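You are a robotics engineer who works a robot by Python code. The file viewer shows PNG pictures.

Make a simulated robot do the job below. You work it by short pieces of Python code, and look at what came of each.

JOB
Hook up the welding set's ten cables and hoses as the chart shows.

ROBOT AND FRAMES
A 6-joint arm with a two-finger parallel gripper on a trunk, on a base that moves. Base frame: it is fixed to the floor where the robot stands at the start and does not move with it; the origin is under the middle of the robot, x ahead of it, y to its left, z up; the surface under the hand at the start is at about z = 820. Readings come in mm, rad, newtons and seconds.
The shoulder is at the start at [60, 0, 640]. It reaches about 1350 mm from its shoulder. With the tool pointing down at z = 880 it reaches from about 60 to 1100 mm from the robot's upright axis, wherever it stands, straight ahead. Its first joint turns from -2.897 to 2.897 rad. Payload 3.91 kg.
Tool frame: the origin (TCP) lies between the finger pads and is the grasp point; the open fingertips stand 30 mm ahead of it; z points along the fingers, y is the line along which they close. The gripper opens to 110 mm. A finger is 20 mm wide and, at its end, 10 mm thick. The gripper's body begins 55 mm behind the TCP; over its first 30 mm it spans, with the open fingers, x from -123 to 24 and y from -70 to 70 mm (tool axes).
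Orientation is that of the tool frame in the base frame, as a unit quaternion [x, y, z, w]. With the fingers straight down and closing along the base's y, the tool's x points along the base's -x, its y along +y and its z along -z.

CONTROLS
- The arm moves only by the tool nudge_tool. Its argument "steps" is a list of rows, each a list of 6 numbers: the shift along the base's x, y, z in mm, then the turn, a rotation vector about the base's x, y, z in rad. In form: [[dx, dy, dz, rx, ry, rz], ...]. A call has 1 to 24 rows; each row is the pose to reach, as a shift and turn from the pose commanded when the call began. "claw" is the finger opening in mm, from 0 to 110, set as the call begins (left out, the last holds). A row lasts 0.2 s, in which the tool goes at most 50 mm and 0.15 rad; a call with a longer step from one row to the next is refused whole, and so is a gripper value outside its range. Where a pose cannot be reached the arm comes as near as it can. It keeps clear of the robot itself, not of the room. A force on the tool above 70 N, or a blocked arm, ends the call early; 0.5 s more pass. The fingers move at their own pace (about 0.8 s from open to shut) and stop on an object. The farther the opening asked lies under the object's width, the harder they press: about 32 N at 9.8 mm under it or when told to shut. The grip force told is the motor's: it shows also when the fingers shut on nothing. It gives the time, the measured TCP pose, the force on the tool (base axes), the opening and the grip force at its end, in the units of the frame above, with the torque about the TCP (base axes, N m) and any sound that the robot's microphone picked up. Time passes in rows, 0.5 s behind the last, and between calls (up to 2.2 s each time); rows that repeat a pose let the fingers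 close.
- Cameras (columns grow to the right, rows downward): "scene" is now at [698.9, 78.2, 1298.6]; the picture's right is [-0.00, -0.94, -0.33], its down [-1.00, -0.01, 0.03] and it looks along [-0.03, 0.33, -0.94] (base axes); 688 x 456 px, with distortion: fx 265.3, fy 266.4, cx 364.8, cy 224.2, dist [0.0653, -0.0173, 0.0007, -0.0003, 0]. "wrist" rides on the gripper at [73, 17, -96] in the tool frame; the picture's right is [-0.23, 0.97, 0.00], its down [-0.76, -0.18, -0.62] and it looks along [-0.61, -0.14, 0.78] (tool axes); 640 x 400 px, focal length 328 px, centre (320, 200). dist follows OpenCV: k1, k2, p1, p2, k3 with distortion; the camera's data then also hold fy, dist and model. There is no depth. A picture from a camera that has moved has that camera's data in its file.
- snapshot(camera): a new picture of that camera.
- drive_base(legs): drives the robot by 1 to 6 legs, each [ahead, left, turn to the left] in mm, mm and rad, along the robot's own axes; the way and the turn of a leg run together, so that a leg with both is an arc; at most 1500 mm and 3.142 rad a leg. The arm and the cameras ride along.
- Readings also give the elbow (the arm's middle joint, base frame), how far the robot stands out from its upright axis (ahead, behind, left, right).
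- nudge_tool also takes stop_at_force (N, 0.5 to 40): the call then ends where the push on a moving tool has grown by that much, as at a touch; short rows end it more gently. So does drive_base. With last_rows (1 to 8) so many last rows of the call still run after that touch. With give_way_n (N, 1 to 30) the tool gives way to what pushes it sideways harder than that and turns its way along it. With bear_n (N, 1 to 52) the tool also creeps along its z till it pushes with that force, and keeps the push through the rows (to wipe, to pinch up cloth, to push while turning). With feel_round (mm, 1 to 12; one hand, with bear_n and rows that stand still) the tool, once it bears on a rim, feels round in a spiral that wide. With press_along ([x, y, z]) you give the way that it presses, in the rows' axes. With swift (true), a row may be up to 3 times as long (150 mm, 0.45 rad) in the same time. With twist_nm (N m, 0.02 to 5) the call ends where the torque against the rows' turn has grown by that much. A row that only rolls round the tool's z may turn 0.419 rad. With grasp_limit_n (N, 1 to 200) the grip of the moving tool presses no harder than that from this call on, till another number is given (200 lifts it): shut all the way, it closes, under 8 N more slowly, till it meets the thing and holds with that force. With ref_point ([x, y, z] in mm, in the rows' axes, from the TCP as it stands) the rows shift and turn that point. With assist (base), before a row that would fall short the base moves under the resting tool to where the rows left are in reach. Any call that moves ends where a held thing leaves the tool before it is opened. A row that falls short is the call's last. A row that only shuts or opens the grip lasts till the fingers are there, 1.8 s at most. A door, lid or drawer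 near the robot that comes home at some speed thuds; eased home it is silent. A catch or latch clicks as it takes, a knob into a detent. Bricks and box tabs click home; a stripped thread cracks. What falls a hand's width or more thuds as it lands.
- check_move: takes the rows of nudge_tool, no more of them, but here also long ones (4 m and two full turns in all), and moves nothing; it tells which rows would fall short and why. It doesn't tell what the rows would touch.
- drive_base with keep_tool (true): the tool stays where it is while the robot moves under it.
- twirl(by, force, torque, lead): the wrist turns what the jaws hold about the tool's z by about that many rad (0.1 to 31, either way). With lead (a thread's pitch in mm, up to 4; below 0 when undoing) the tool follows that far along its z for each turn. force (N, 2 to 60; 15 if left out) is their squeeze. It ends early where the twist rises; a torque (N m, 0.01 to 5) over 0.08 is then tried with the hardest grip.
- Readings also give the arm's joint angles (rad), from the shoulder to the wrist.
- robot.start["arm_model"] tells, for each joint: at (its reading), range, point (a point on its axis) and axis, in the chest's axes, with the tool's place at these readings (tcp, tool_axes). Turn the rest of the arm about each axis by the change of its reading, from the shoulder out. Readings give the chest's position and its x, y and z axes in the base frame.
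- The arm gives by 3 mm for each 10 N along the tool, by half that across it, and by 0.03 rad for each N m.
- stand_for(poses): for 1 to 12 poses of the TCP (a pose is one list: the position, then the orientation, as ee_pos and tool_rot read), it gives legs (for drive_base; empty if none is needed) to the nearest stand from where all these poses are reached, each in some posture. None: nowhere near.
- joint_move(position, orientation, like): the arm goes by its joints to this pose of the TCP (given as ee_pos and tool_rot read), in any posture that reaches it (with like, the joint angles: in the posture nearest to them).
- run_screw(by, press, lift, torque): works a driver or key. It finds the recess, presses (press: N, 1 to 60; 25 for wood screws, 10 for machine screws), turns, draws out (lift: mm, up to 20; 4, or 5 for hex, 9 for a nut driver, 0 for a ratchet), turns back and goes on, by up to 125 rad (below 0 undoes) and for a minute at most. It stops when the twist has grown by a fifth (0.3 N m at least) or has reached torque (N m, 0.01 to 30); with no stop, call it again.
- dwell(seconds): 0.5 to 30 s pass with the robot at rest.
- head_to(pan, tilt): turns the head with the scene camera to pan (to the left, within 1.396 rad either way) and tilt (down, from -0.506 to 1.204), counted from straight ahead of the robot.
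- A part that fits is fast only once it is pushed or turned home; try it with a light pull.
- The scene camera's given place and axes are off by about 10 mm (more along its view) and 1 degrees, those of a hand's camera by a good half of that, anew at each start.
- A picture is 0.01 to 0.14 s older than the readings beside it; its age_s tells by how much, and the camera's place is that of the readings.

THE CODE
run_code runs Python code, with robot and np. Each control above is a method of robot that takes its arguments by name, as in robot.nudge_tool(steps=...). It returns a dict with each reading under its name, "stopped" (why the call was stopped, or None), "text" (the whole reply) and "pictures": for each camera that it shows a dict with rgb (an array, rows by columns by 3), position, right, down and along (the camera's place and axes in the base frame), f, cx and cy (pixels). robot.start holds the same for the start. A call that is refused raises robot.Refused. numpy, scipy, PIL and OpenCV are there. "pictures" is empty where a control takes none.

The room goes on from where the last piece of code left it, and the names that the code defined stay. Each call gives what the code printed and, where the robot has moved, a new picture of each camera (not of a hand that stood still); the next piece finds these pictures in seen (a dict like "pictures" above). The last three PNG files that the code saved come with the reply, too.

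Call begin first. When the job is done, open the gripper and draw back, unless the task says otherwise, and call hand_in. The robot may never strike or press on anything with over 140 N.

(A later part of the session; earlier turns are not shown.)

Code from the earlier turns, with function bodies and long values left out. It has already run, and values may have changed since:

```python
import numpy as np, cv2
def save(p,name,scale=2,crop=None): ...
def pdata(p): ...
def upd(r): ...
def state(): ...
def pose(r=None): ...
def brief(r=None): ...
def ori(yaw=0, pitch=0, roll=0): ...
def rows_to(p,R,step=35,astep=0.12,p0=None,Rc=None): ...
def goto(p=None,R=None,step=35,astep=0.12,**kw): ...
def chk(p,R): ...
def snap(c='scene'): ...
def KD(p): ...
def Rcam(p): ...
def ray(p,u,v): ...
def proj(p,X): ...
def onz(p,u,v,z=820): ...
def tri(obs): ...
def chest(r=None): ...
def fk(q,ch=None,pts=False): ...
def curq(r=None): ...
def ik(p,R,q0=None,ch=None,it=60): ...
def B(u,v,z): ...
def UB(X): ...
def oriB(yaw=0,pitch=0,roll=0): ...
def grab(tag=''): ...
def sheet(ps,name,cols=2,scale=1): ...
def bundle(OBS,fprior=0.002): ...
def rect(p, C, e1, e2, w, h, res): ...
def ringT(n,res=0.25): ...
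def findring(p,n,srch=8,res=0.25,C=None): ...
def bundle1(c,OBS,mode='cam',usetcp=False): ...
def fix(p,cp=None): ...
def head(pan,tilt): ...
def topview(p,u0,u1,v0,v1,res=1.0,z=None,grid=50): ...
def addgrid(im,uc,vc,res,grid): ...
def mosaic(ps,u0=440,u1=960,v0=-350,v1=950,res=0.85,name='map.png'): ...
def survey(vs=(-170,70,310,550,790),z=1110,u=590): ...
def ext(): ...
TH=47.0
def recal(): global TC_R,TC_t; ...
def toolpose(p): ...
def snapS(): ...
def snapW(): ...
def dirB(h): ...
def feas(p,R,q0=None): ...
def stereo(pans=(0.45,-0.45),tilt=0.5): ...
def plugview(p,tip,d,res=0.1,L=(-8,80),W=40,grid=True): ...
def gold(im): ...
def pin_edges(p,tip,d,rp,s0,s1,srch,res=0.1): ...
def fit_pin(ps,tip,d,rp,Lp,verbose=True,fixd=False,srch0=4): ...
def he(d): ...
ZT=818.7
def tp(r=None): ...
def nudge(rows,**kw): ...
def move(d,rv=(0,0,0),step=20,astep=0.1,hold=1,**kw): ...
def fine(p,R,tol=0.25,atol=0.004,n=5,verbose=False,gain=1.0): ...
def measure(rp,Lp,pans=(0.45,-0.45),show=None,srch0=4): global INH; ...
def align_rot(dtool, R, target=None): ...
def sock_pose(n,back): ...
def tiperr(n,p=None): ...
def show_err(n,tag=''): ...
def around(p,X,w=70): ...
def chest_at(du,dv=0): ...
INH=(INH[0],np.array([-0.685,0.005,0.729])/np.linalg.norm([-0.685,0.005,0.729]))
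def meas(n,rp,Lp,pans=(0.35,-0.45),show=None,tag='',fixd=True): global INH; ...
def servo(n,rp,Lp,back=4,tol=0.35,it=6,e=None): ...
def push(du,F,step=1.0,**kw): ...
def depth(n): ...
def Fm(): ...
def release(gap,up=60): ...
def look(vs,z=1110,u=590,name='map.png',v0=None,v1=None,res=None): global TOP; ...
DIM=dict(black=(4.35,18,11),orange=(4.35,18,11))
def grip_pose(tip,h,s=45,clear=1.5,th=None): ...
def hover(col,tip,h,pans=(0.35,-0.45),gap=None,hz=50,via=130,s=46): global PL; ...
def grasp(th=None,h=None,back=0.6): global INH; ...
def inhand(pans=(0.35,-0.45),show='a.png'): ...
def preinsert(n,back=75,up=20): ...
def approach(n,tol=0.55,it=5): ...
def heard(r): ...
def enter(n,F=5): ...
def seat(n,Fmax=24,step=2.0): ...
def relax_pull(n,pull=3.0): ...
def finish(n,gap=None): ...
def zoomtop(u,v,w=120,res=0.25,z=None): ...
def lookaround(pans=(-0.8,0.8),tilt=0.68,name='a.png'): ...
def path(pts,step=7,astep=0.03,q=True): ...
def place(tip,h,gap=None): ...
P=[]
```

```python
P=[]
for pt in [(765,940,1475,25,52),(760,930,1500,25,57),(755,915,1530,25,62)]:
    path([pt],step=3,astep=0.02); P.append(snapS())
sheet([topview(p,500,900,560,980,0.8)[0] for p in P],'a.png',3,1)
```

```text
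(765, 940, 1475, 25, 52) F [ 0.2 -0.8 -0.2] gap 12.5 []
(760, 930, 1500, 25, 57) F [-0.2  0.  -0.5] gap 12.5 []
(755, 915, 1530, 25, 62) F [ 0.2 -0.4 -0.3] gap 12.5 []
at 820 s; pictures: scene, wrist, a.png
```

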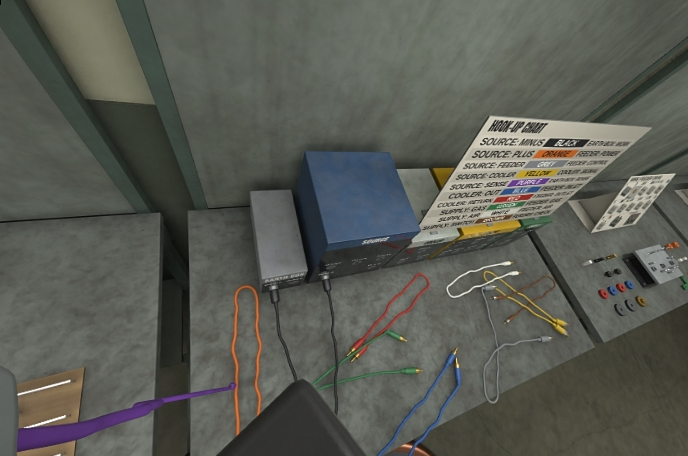

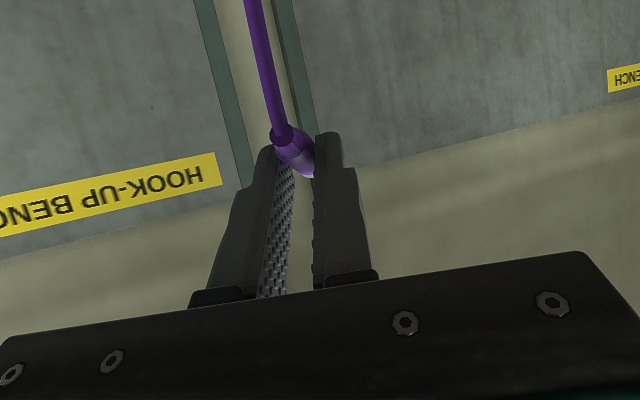

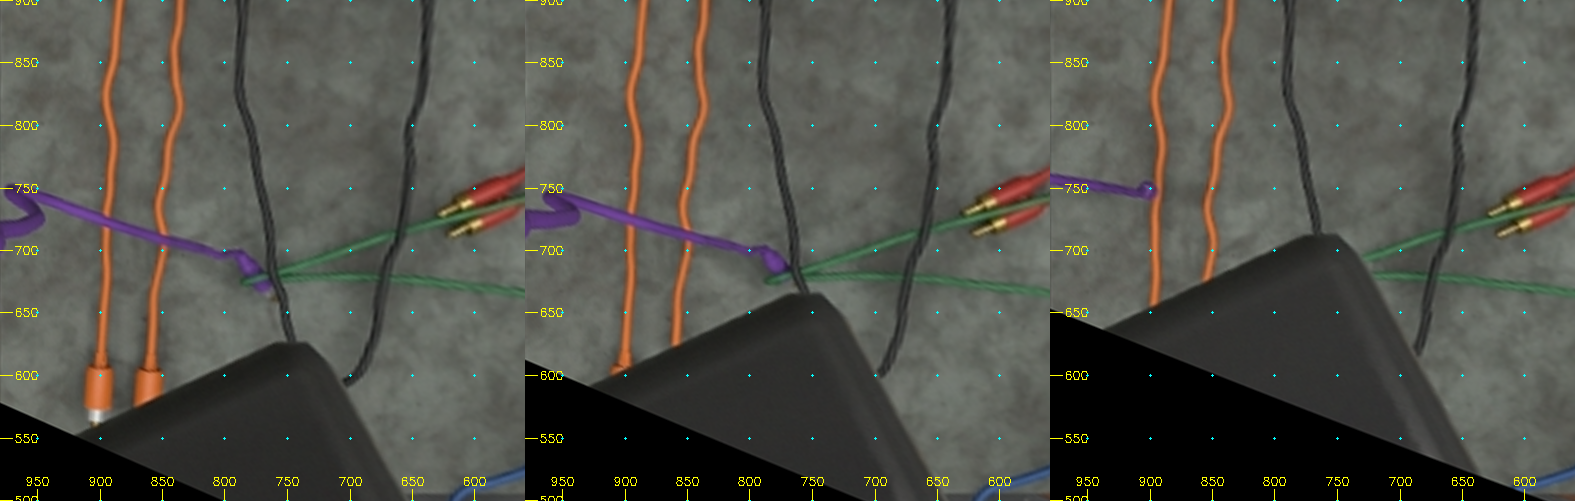

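```python
path([(740,860,1575,20,65),(760,700,1580,0,65),(850,580,1560,-20,62)],step=5,astep=0.02)
robot.dwell(seconds=3)
head(-0.8,0.68); p1=snapS(); head(-0.8,0.5); head(0.8,0.5); head(0.8,0.68); p2=snapS(); head(0.8,0.5); head(0,0.5)
sheet([p1,p2],'a.png',2,1)
```

```text
(740, 860, 1575, 20, 65) F [ 0.6 -0.7 -0.1] gap 12.5 []
(760, 700, 1580, 0, 65) F [ 0.3 -0.6 -0.7] gap 12.5 []
(850, 580, 1560, -20, 62) F [ 0.3 -0.7 -1.3] gap 12.5 []
at 849 s; pictures: scene, wrist, a.png
```

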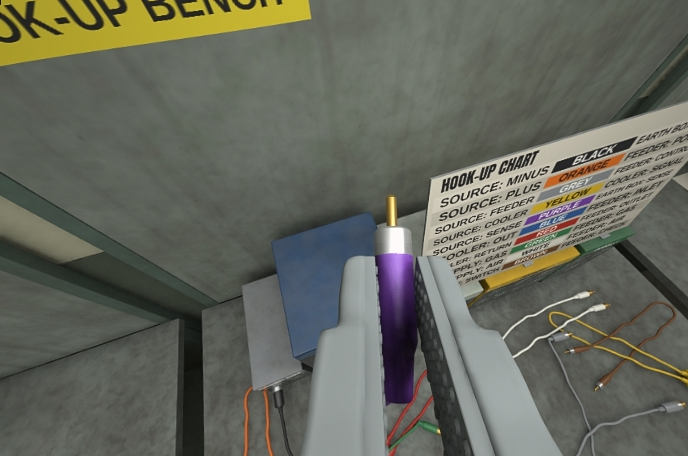

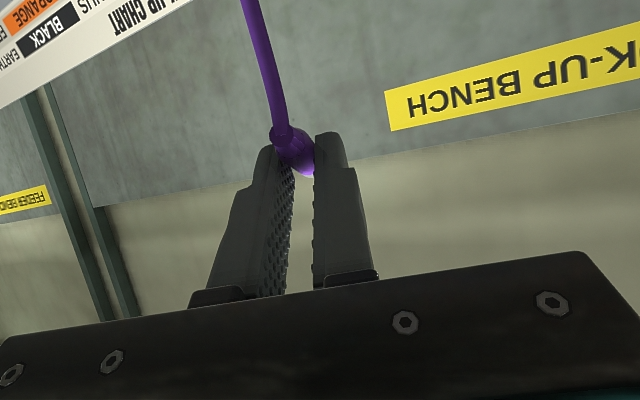

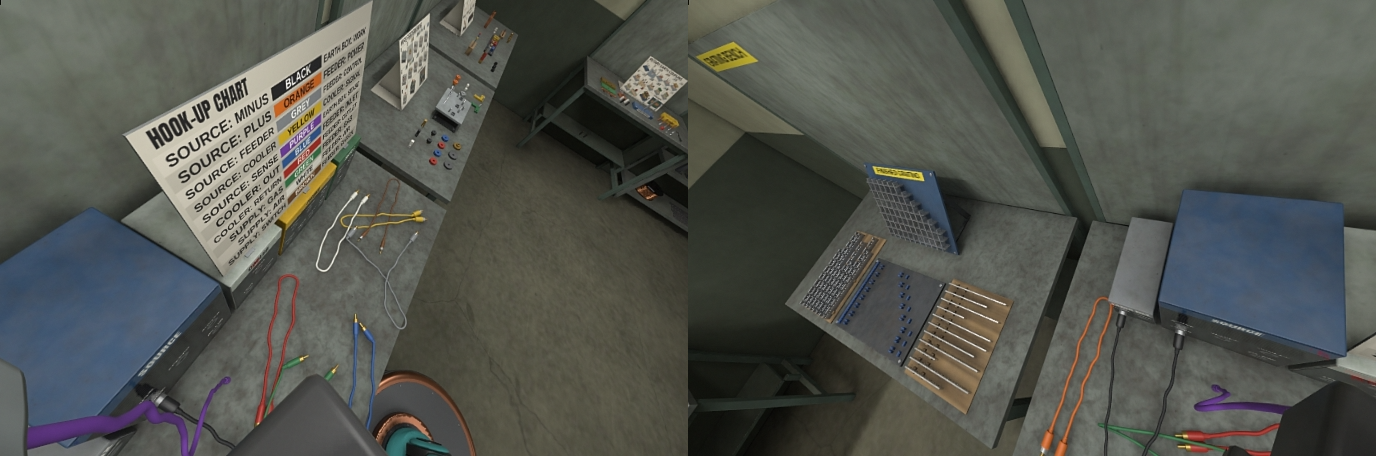

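```python
X,e=tri([(fix(p1),226,380),(fix(p2),528,388)]); print(UB(X),e)
path([(875,575,1520,-20,58),(875,575,1490,-20,55),(840,580,1440,-20,50),(780,590,1360,-15,42),(730,610,1260,-10,35),(720,660,1140,-5,35),(760,720,1020,0,40)],step=6)
P=lookaround((-0.7,0.5),0.62)
```

```text
[849.605 572.34  897.851] [0.008128012639219747, 0.008628178268206249]
(875, 575, 1520, -20, 58) F [-0.1  0.  -0.2] gap 12.5 []
(875, 575, 1490, -20, 55) F [ 0.4 -0.3 -0.6] gap 12.5 []
(840, 580, 1440, -20, 50) F [-0.5  1.  -0.3] gap 12.5 []
(780, 590, 1360, -15, 42) F [0.3 0.1 0.2] gap 12.5 []
(730, 610, 1260, -10, 35) F [-0.7  0.7 -0.5] gap 12.5 []
(720, 660, 1140, -5, 35) F [ 0.1 -0.1 -0.4] gap 12.5 []
(760, 720, 1020, 0, 40) F [ 0.2 -0.5 -0.1] gap 12.5 []
at 884 s; pictures: scene, wrist, a.png
```

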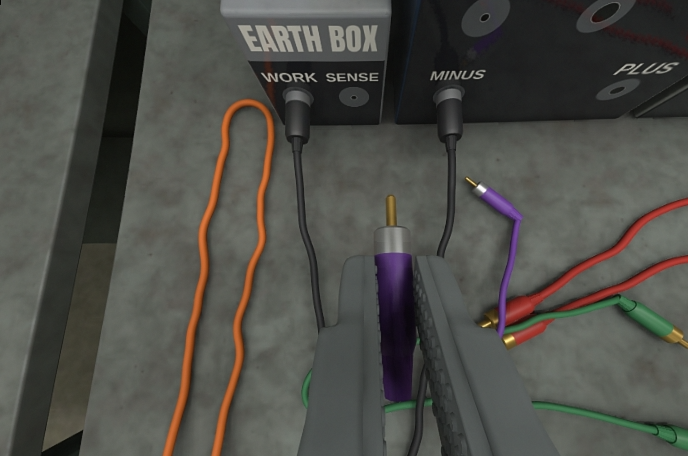

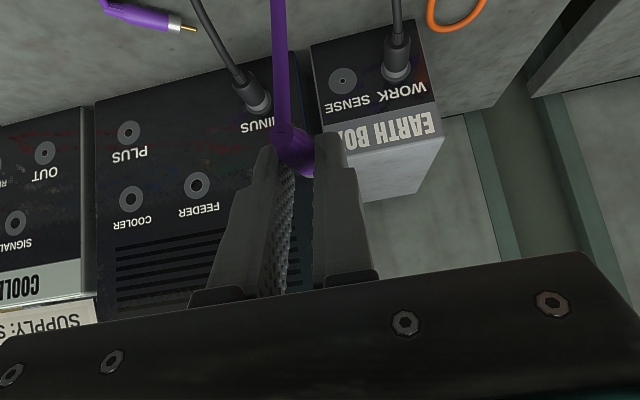

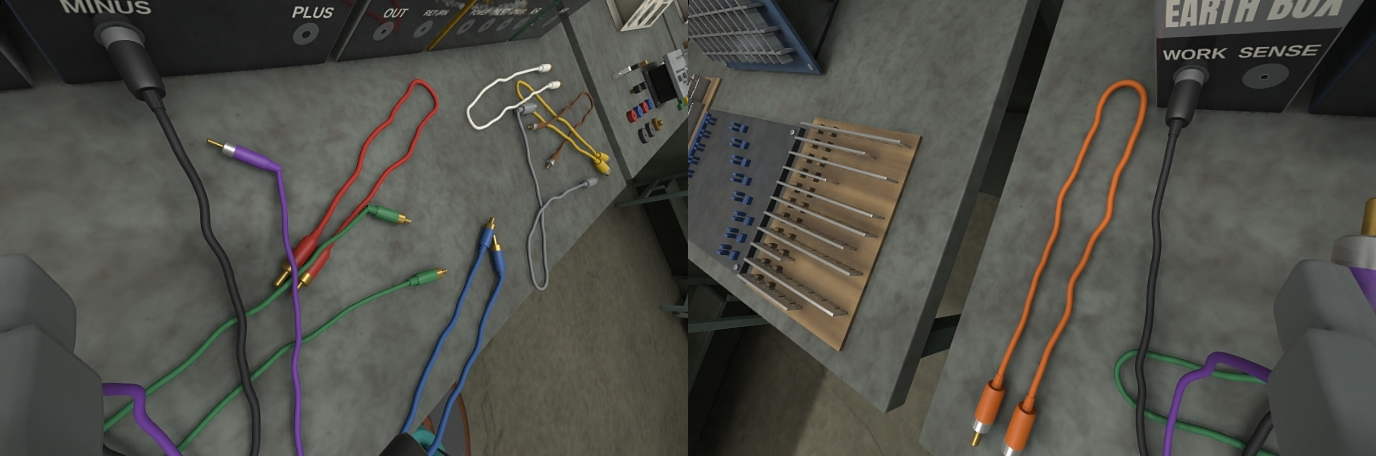

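```python
print(INH); goto(B(790,740,960),oriB(0,TH),step=7,astep=0.03)
t,dd=inhand()
w=snapW(); wf=fix(w); im=cv2.resize(w['rgb'][100:220,240:360],None,fx=6,fy=6,interpolation=cv2.INTER_CUBIC)
for s in (0,13.5,23.5,54,69):
    u,v=proj(wf,t-dd*s)[0]; cv2.circle(im,(int((u+0.5-240)*6),int((v+0.5-100)*6)),3,(255,255,0),-1); print(s,u,v)
save(np.clip(im*1.6,0,255).astype(np.uint8),'b.png',1)
```

```text
(array([-20.986,   1.4  ,  54.172]), array([-0.682,  0.   ,  0.731]))
pin tip [841.07 740.05 937.51] head 0.3 elev -0.5 res 0.05 w [3.74, 3.82, 3.66] n [12, 13, 13]
in hand [-18.33   0.97  52.65] [-0.679  0.005  0.734]
0 314.47535938414546 164.58667346442465
13.5 309.58728658210845 160.0420577029536
23.5 305.4014505589846 156.15033654084363
54 288.3290276126927 140.27749553571653
69 276.29742948056963 129.09128929014992
at 891 s; pictures: scene, wrist, a.png, b.png
```

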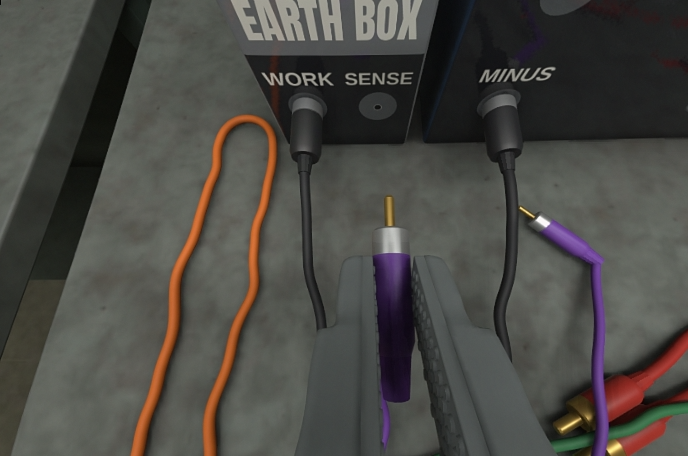

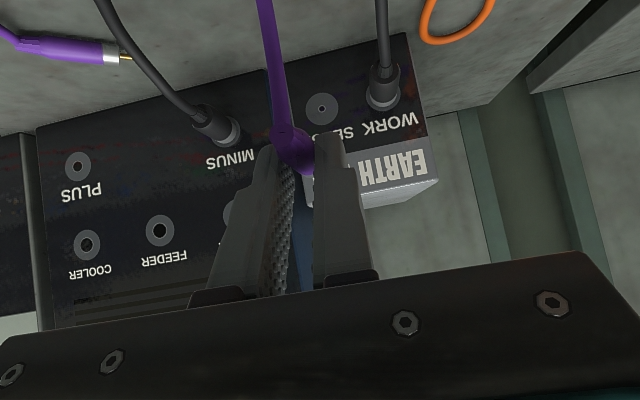

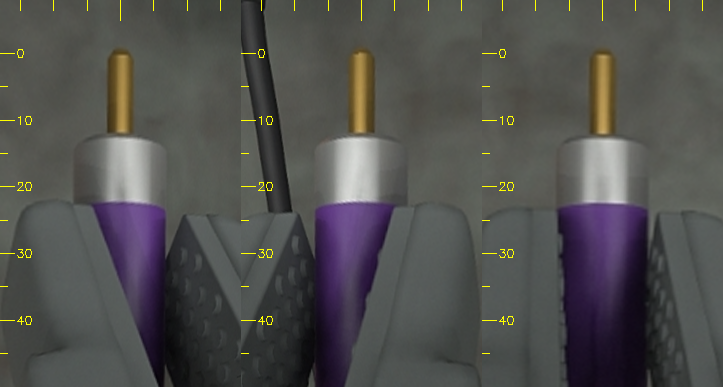

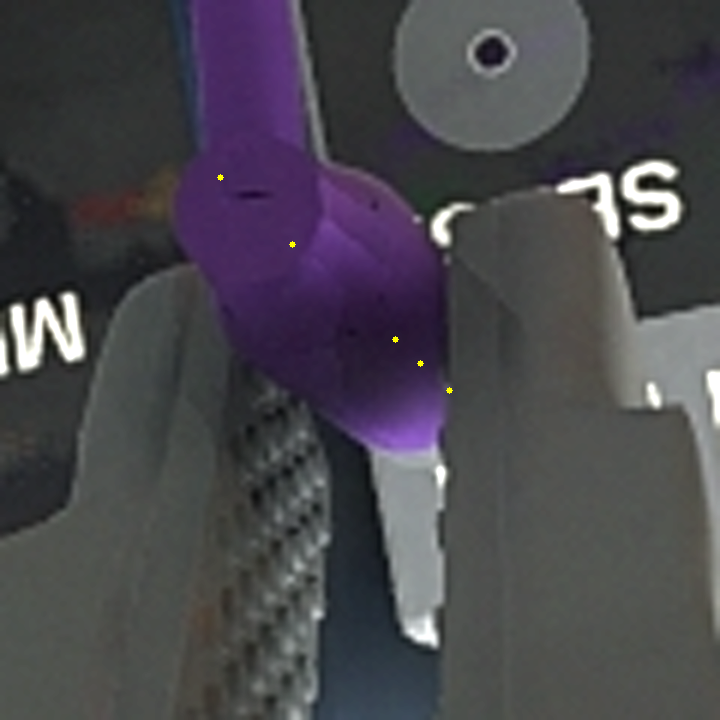

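```python
preinsert('eSENSE',70,up=15); approach('eSENSE',tol=0.45,it=6); finish('eSENSE')
```

```text
feasible True [-0.46 -0.04  2.08 -0.82  0.47  1.09]
pos [693.6, 860.4, 904.5] rot [-0.069, 0.913, 0.03, 0.401] F [0.2, -0.2, -0.2] M [-0.01, 0.01, 0.0] gap 12.5 gf 32.2 stop None q [-0.459, -0.061, 0.0, 2.066, -0.787, 0.496, 1.061] {}
 eSENSE tip-sock [-13.6    0.19  -0.63] ang -0.1 -0.1 inhand [-18.3   0.8  52.5] F [-0.6  0.4  0. ]
 eSENSE tip-sock [-3.62 -0.58 -0.26] ang 0.0 -0.1 inhand [-18.3   0.3  52.7] F [ 0.7 -0.9  0. ]
 eSENSE tip-sock [-3.79  0.16  0.39] ang 0.0 -0.1 inhand [-18.4   0.3  52.5] F [ 0.2 -0.6 -0.1]
STOPPED: stopped in row 13: the force on the tool changed by as much as was asked; the commanded pose now lies on the row's line, as far along as the tool got
enter: depth [4.8 0.4 0.1] F [ 1.3 -3.2 -1.1] []
seat 5.8/3N 7.1/3N 8.2/8N 8.6/10N 9.6/12N 13.0/9N['heard: snap'] 14.0/12N 13.9/23N lat [0.3 0.1] F [-23.1  -6.5  -0.2]
pull [ 3.1 -2.3  0.5] depth before/after 14.0 13.9
done {'MINUS': 'black', 'WORK': 'black', 'eSENSE': 'purple'}
at 932 s; pictures: scene, wrist
```

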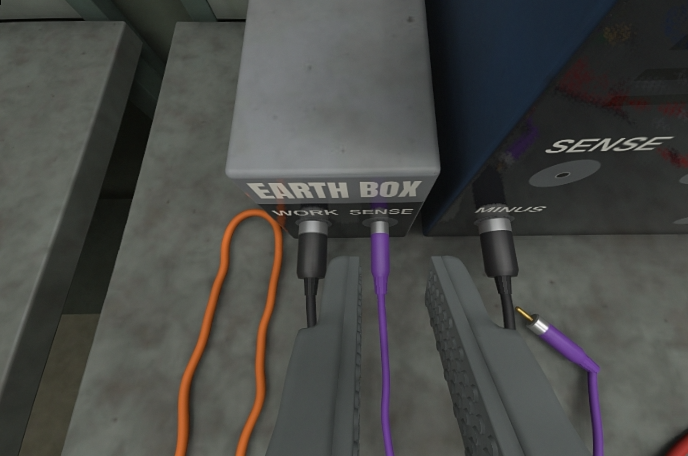

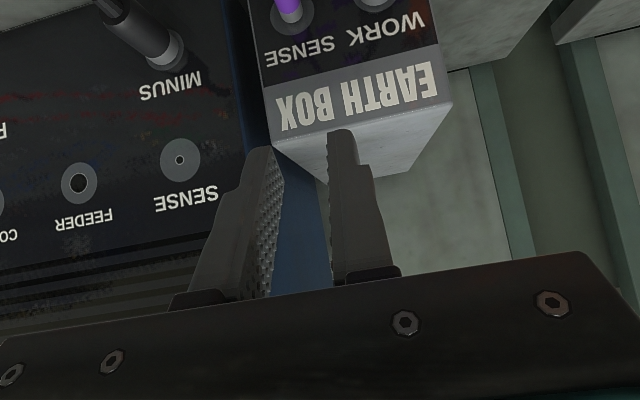

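```python
def frompx(p,tip,rear,col):
    p=dict(p); p['cam']='scene'; z=ZT+DIM[col][2]; a=UB(onz(fix(p),*tip,z)); b=UB(onz(fix(p),*rear,z)); h=np.degrees(np.arctan2(a[1]-b[1],a[0]-b[0])); print('tip',a.round(1),'heading',h.round(1),'len',np.linalg.norm(a-b).round(1)); return a[:2],h
t,h=frompx(seen['scene'],(517,308),(596,372),'purple')
move(B(-50,0,20))
hover('purple',t,h,s=40,via=120,hz=55)
```

```text
tip [878.1 623.8 825.5] heading 47.2 len 68.5
feasible True [ 0.06  0.01  2.11  1.03  0.72 -1.58] True [ 0.06 -0.06  1.95  0.84  0.85 -1.32]
pin tip [878.62 624.74 825.79] head 47.9 elev 1.5 res 0.13 w [3.4, 3.64, 3.44] n [15, 15, 15]
at 941 s; pictures: scene, wrist, a.png
```

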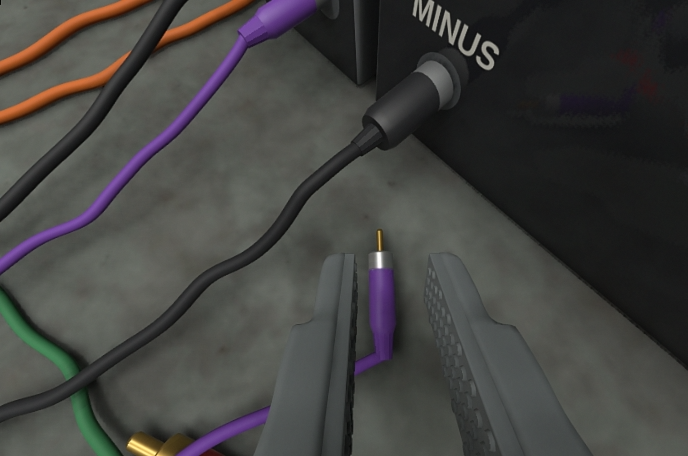

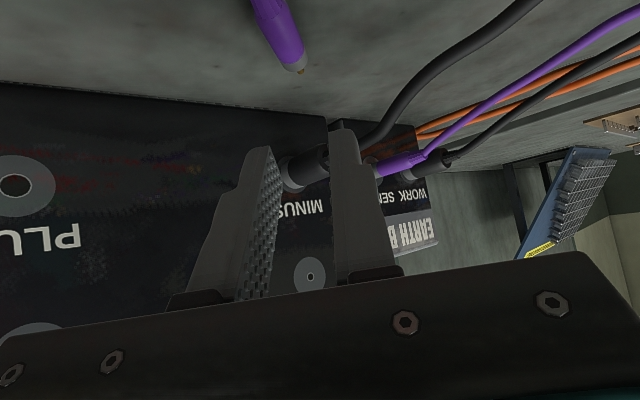

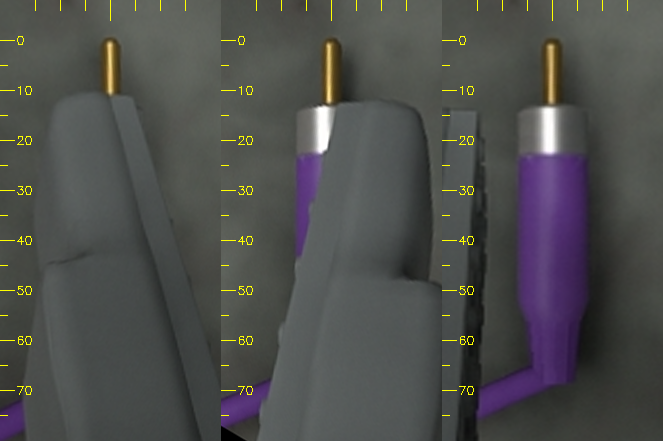

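```python
grasp(h=47.6)
move(B(-5,-5,25),step=6); move(B(-25,-10,90),step=8)
preinsert('sSENSE',90,up=5); inhand()
```

```text
STOPPED: stopped in row 15: the force on the tool changed by as much as was asked; the commanded pose now lies on the row's line, as far along as the tool got
touch dz 1.8 lateral 0.1 F [-1.1, -1.5, 1.7]
gap 12.6 gf 31.9 F [-0.2, 0.4, 0.5]
expected in hand [-20.8   1.4  56.3] [-0.682  0.     0.731]
feasible True [-0.31 -0.18  2.07 -0.49  0.52  0.66]
pos [683.8, 770.5, 972.6] rot [-0.071, 0.915, 0.032, 0.396] F [0.2, -1.2, 0.1] M [0.0, 0.01, 0.04] gap 12.6 gf 32.7 stop None q [-0.318, -0.188, 0.0, 2.058, -0.48, 0.531, 0.653] {}
pin tip [850.79 654.48 948.81] head 0.2 elev 0.8 res 0.15 w [3.79, 3.78, 4.02] n [12, 12, 13]
in hand [-19.87   0.6   55.69] [-0.693  0.004  0.721]
at 961 s; pictures: scene, wrist, a.png
```

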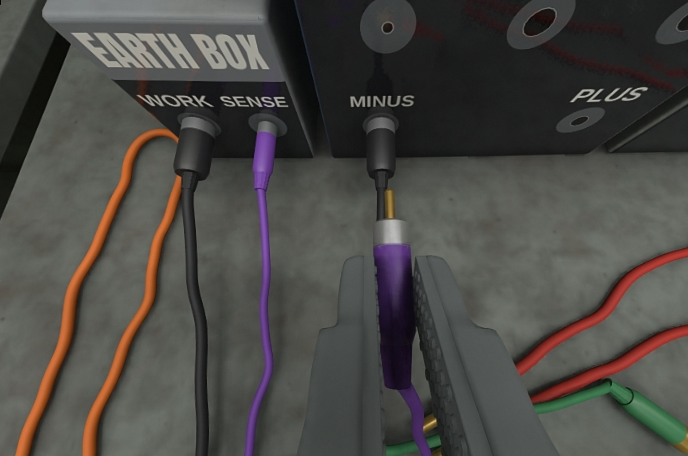

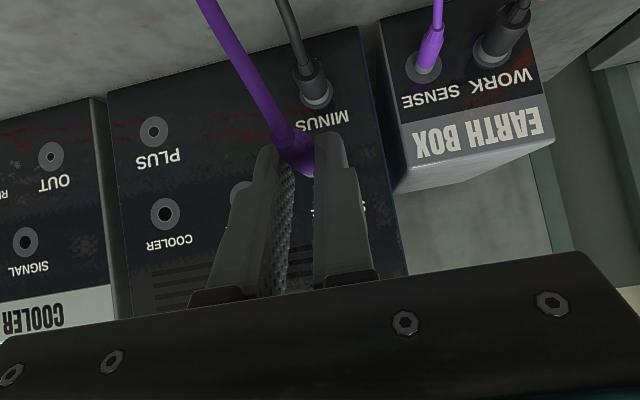

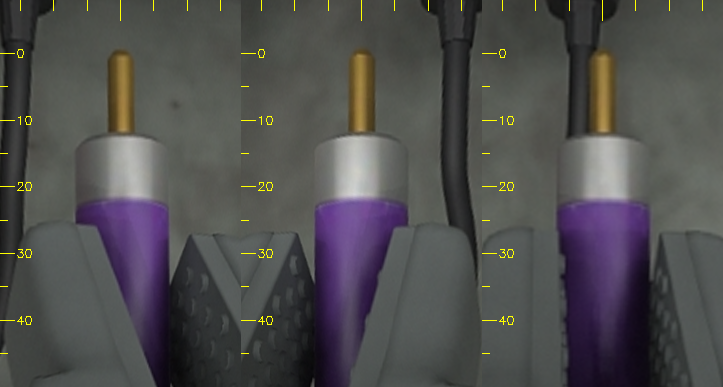

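```python
approach('sSENSE',tol=0.45,it=6)
if finish('sSENSE'): look([700,420],v0=200,v1=950)
```

```text
sSENSE tip-sock [-13.91  -0.25  -0.33] ang -0.3 0.2 inhand [-20.2   0.9  55.5] F [0.5 0.1 0.1]
 sSENSE tip-sock [-3.27  0.28  0.6 ] ang -0.3 0.2 inhand [-20.    1.   55.5] F [-1.1 -0.6  0.8]
 sSENSE tip-sock [-3.43 -0.03 -0.06] ang -0.2 0.2 inhand [-20.    0.3  55.4] F [-0.3  0.2 -0.1]
enter: depth [ 4.1 -0.1  0.2] F [-3.2  2.6  0.7] []
seat 6.8/2N 8.0/7N 9.1/11N 11.6/10N 13.8/10N['heard: snap'] 13.9/13N lat [-0.1  0.2] F [-13.1   3.2   1.4]
pull [3.6 2.2 0.6] depth before/after 13.9 13.9
done {'MINUS': 'black', 'WORK': 'black', 'eSENSE': 'purple', 'sSENSE': 'purple'}
at 1004 s; pictures: scene, wrist, map.png
```

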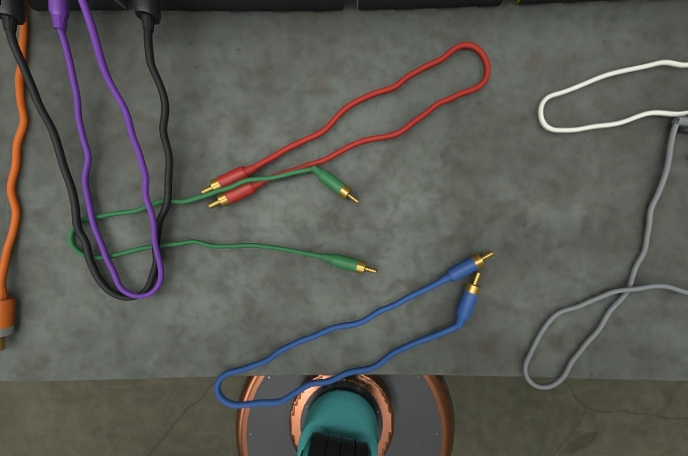

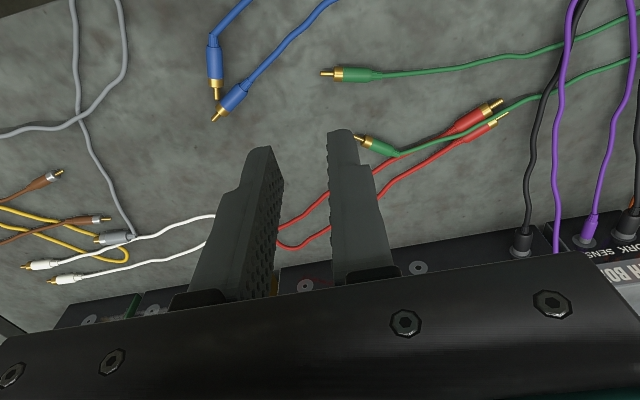

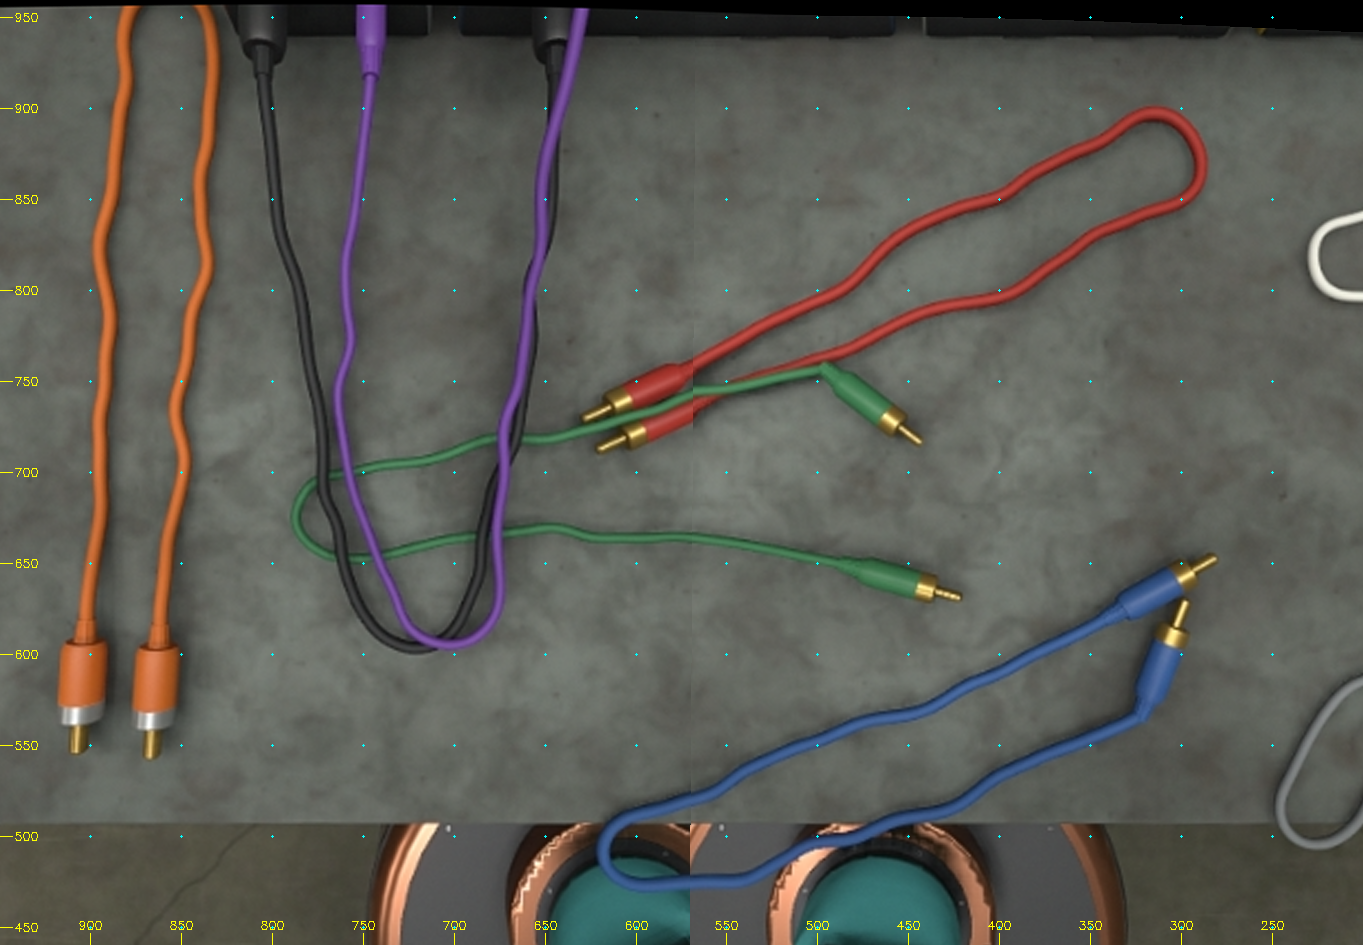

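```python
goto(B(740,480,1030),oriB(-128,40))
hover('green',(716,442),-128,s=42,via=110)
```

```text
feasible True [-0.15  0.18  1.9  -0.53  1.71  2.5 ] True [-0.15  0.12  1.76 -0.55  1.87  2.4 ]
pin tip [715.79 442.92 826.86] head -127.2 elev 3.1 res 0.07 w [5.05, 5.06, 4.65] n [18, 14, 20]
at 1017 s; pictures: scene, wrist, a.png
```

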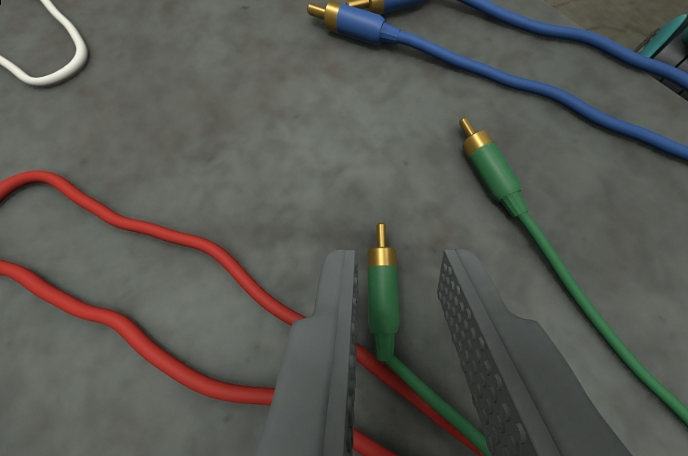

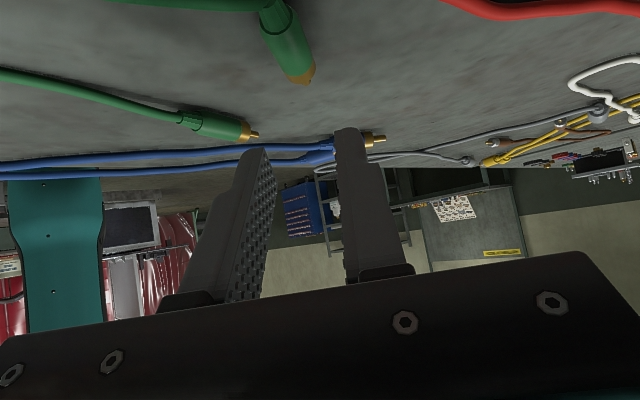

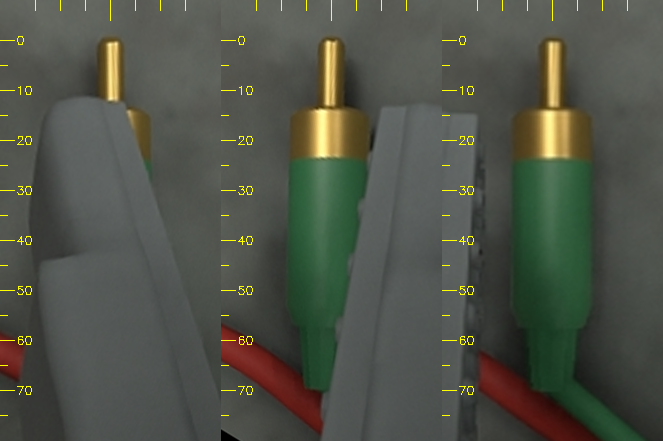

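```python
DIM['green']=(2.5,15,8); DIM['white']=(2.5,15,9)
grasp(h=-127.5)
move([0,0,35],step=6)
path([(680,510,890,-120,47),(625,525,885,-112,47)],step=6)
place((602,478),-112)
look([480],v0=230,v1=780)
```

```text
STOPPED: stopped in row 16: the force on the tool changed by as much as was asked; the commanded pose now lies on the row's line, as far along as the tool got
touch dz 1.7 lateral 0.0 F [-0.2, -2.1, 1.4]
gap 14.2 gf 31.9 F [0.7, 0.5, 0.1]
expected in hand [-23.8   1.4  56.5] [-0.682  0.     0.731]
(680, 510, 890, -120, 47) F [-0.7 -0.1  0.5] gap 14.2 []
(625, 525, 885, -112, 47) F [-0.  -0.2  0.1] gap 14.2 []
STOPPED: stopped in row 14: the force on the tool changed by as much as was asked; the commanded pose now lies on the row's line, as far along as the tool got
place dz 1.8
at 1046 s; pictures: scene, wrist, map.png
```

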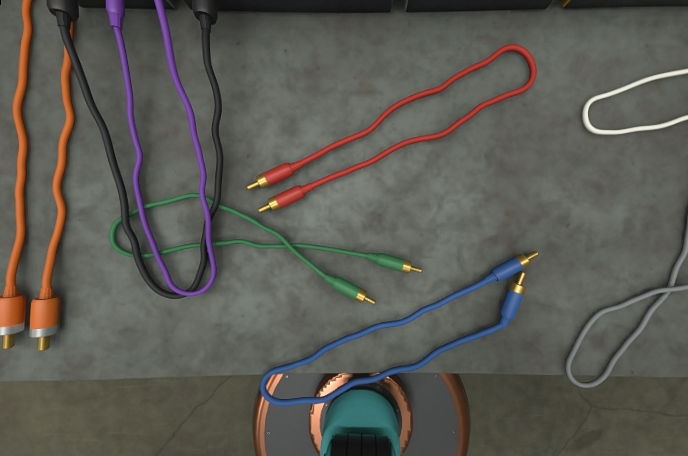

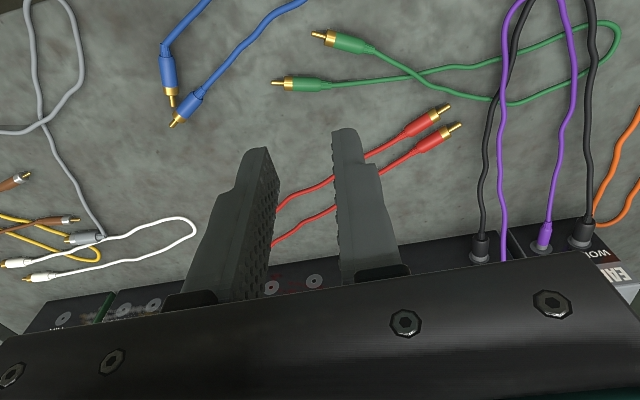

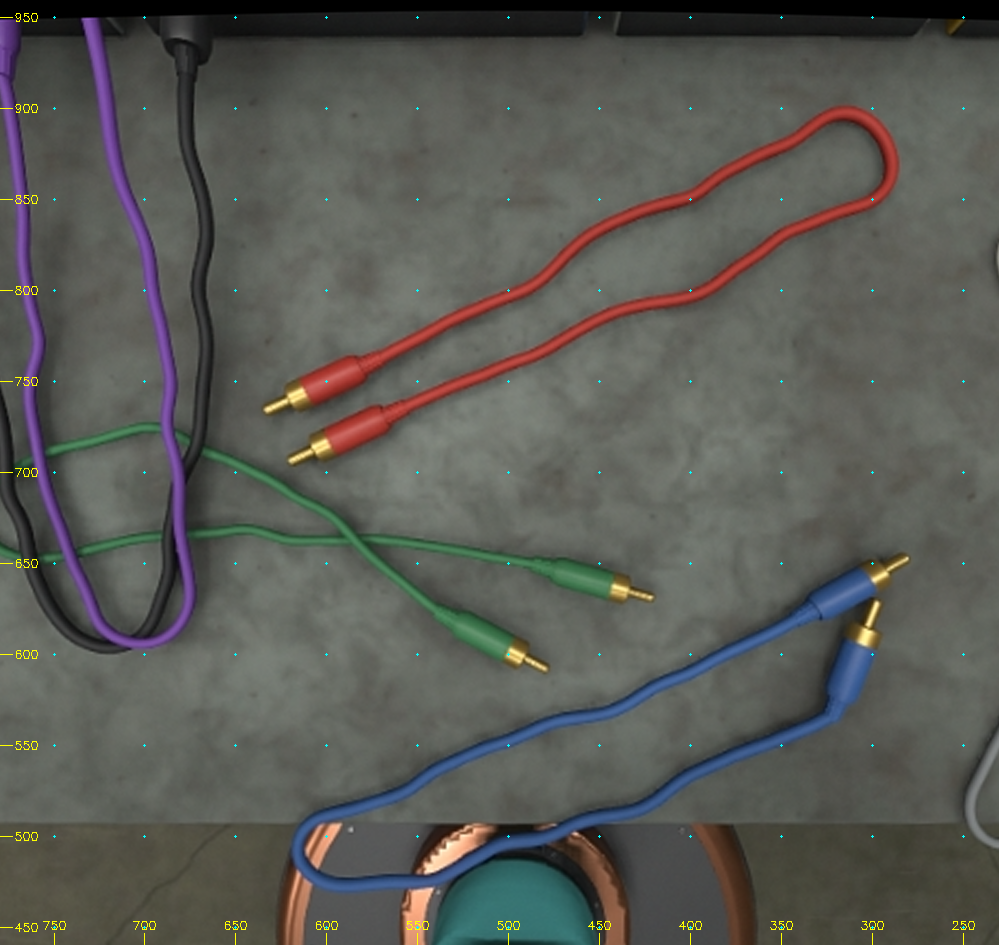

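```python
goto(B(580,320,1000),oriB(-17,TH))
hover('blue',(629,298),-17,s=44,via=0)
```

```text
feasible True [ 0.57 -0.49  2.51  0.55  0.37 -0.7 ] True [ 0.57 -0.49  2.51  0.55  0.37 -0.7 ]
pin tip [631.6  298.66 826.36] head -21.7 elev -2.0 res 0.32 w [6.33, 6.61, 6.59] n [14, 15, 17]
at 1055 s; pictures: scene, wrist, a.png
```

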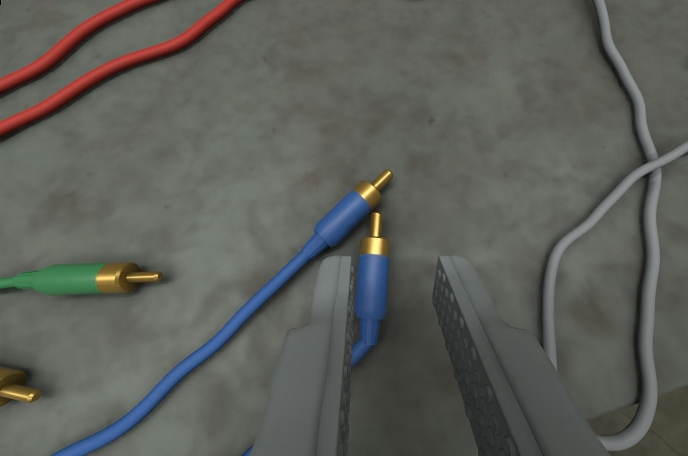

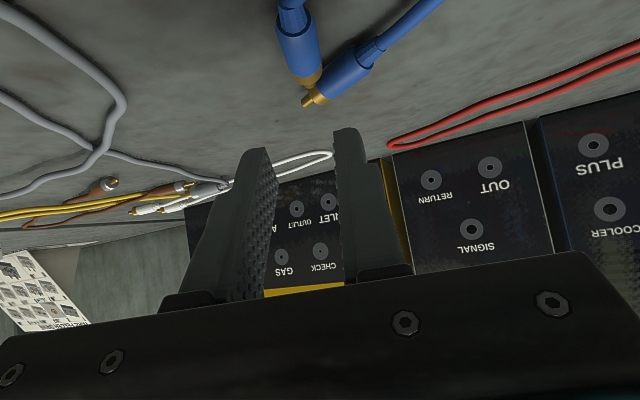

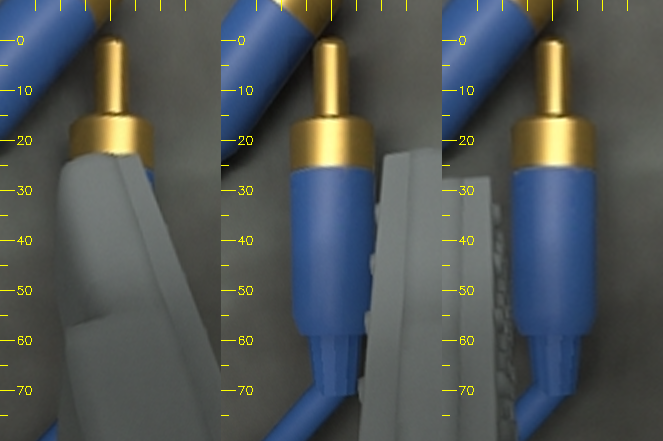

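```python
DIM['blue']=(3.3,16,8.5); DIM['red']=(3.3,16,8.5)
grasp(h=-21.3)
move([0,0,30],step=6)
path([(585,350,960,-20,42),(570,420,1080,-15,35),(570,480,1180,-10,28),(600,440,1320,-10,30),(640,370,1440,-10,42),(660,340,1520,-10,52)],step=7)
P=lookaround((-0.8,0.8),0.68)
```

```text
STOPPED: stopped in row 15: the force on the tool changed by as much as was asked; the commanded pose now lies on the row's line, as far along as the tool got
touch dz 1.8 lateral 0.3 F [1.0, -0.1, 0.0]
gap 15.2 gf 32.6 F [-0.1, -0.1, 0.3]
expected in hand [-24.2   1.4  58.4] [-0.682  0.     0.731]
(585, 350, 960, -20, 42) F [ 0.2  0.4 -0.6] gap 15.2 []
(570, 420, 1080, -15, 35) F [-0.2 -0.3 -0.9] gap 15.2 []
(570, 480, 1180, -10, 28) F [-0.3 -0.2 -0.6] gap 15.2 []
(600, 440, 1320, -10, 30) F [ 0.6 -0.4 -0.7] gap 15.2 []
(640, 370, 1440, -10, 42) F [ 1.  -0.1 -0.7] gap 15.2 []
(660, 340, 1520, -10, 52) F [-0.4  0.5 -1.5] gap 15.2 []
at 1098 s; pictures: scene, wrist, a.png
```

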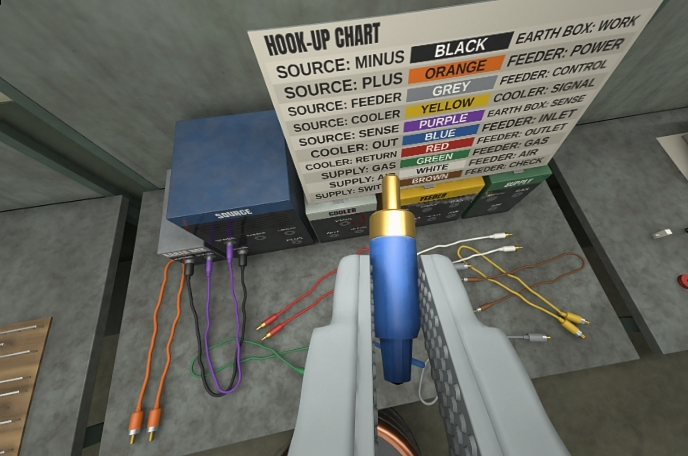

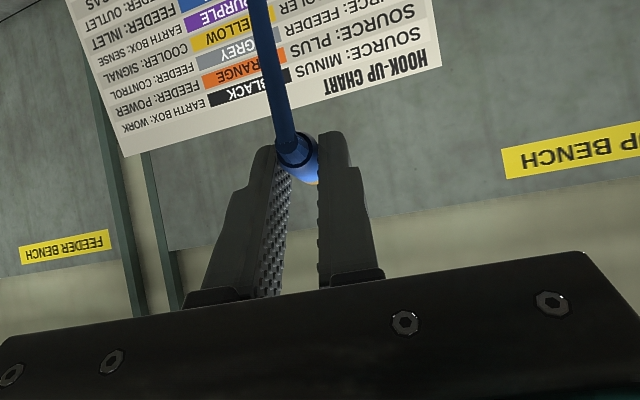

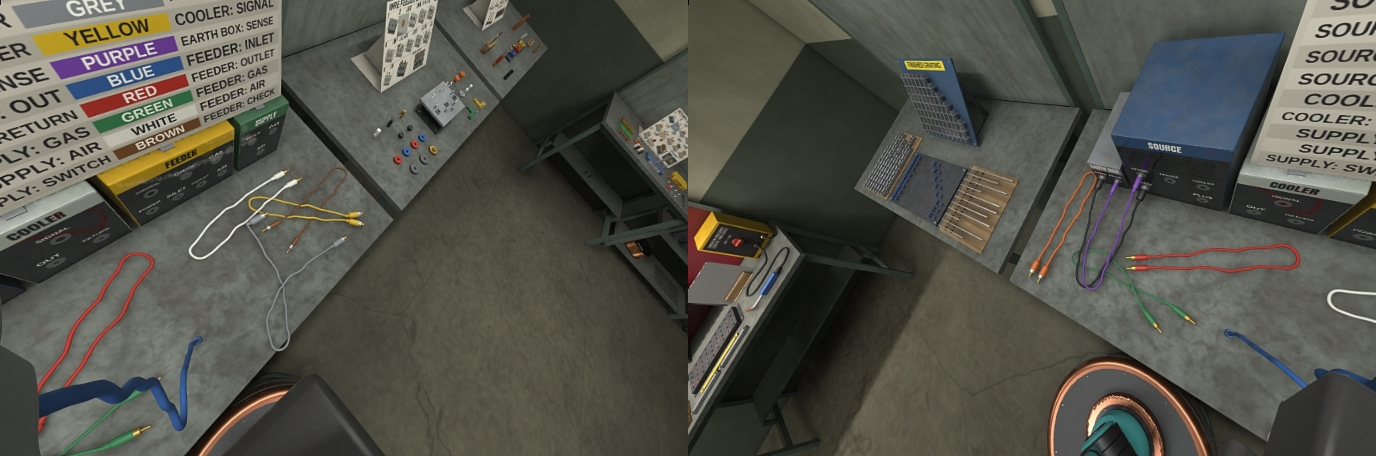

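```python
X,e=tri([(fix(P[0]),198,341),(fix(P[1]),540,333)]); print(UB(X),e)
path([(670,335,1565,-10,56),(800,270,1565,-10,58)],step=6); robot.dwell(seconds=2)
path([(805,270,1520,-10,55),(790,270,1470,-10,52),(730,280,1380,-10,45),(680,300,1270,-5,38),(690,350,1140,0,35),(760,390,1020,0,40)],step=6)
P=lookaround((-0.7,0.5),0.62)
```

```text
[661.799 345.723 683.538] [1.8739770768623578, 1.8712923204098]
(670, 335, 1565, -10, 56) F [-0.3  0.2 -1.6] gap 15.2 []
(800, 270, 1565, -10, 58) F [ 0.4 -0.4 -1. ] gap 15.2 []
(805, 270, 1520, -10, 55) F [ 0.1 -0.2 -0.4] gap 15.2 []
(790, 270, 1470, -10, 52) F [ 0.4  0.  -1.7] gap 15.2 []
(730, 280, 1380, -10, 45) F [-0.3 -0.5 -0.2] gap 15.2 []
(680, 300, 1270, -5, 38) F [ 0.2 -0.3 -1.1] gap 15.2 []
(690, 350, 1140, 0, 35) F [ 0.4 -0.2 -0.6] gap 15.2 []
(760, 390, 1020, 0, 40) F [ 0.   0.3 -0.9] gap 15.2 []
at 1144 s; pictures: scene, wrist, a.png
```

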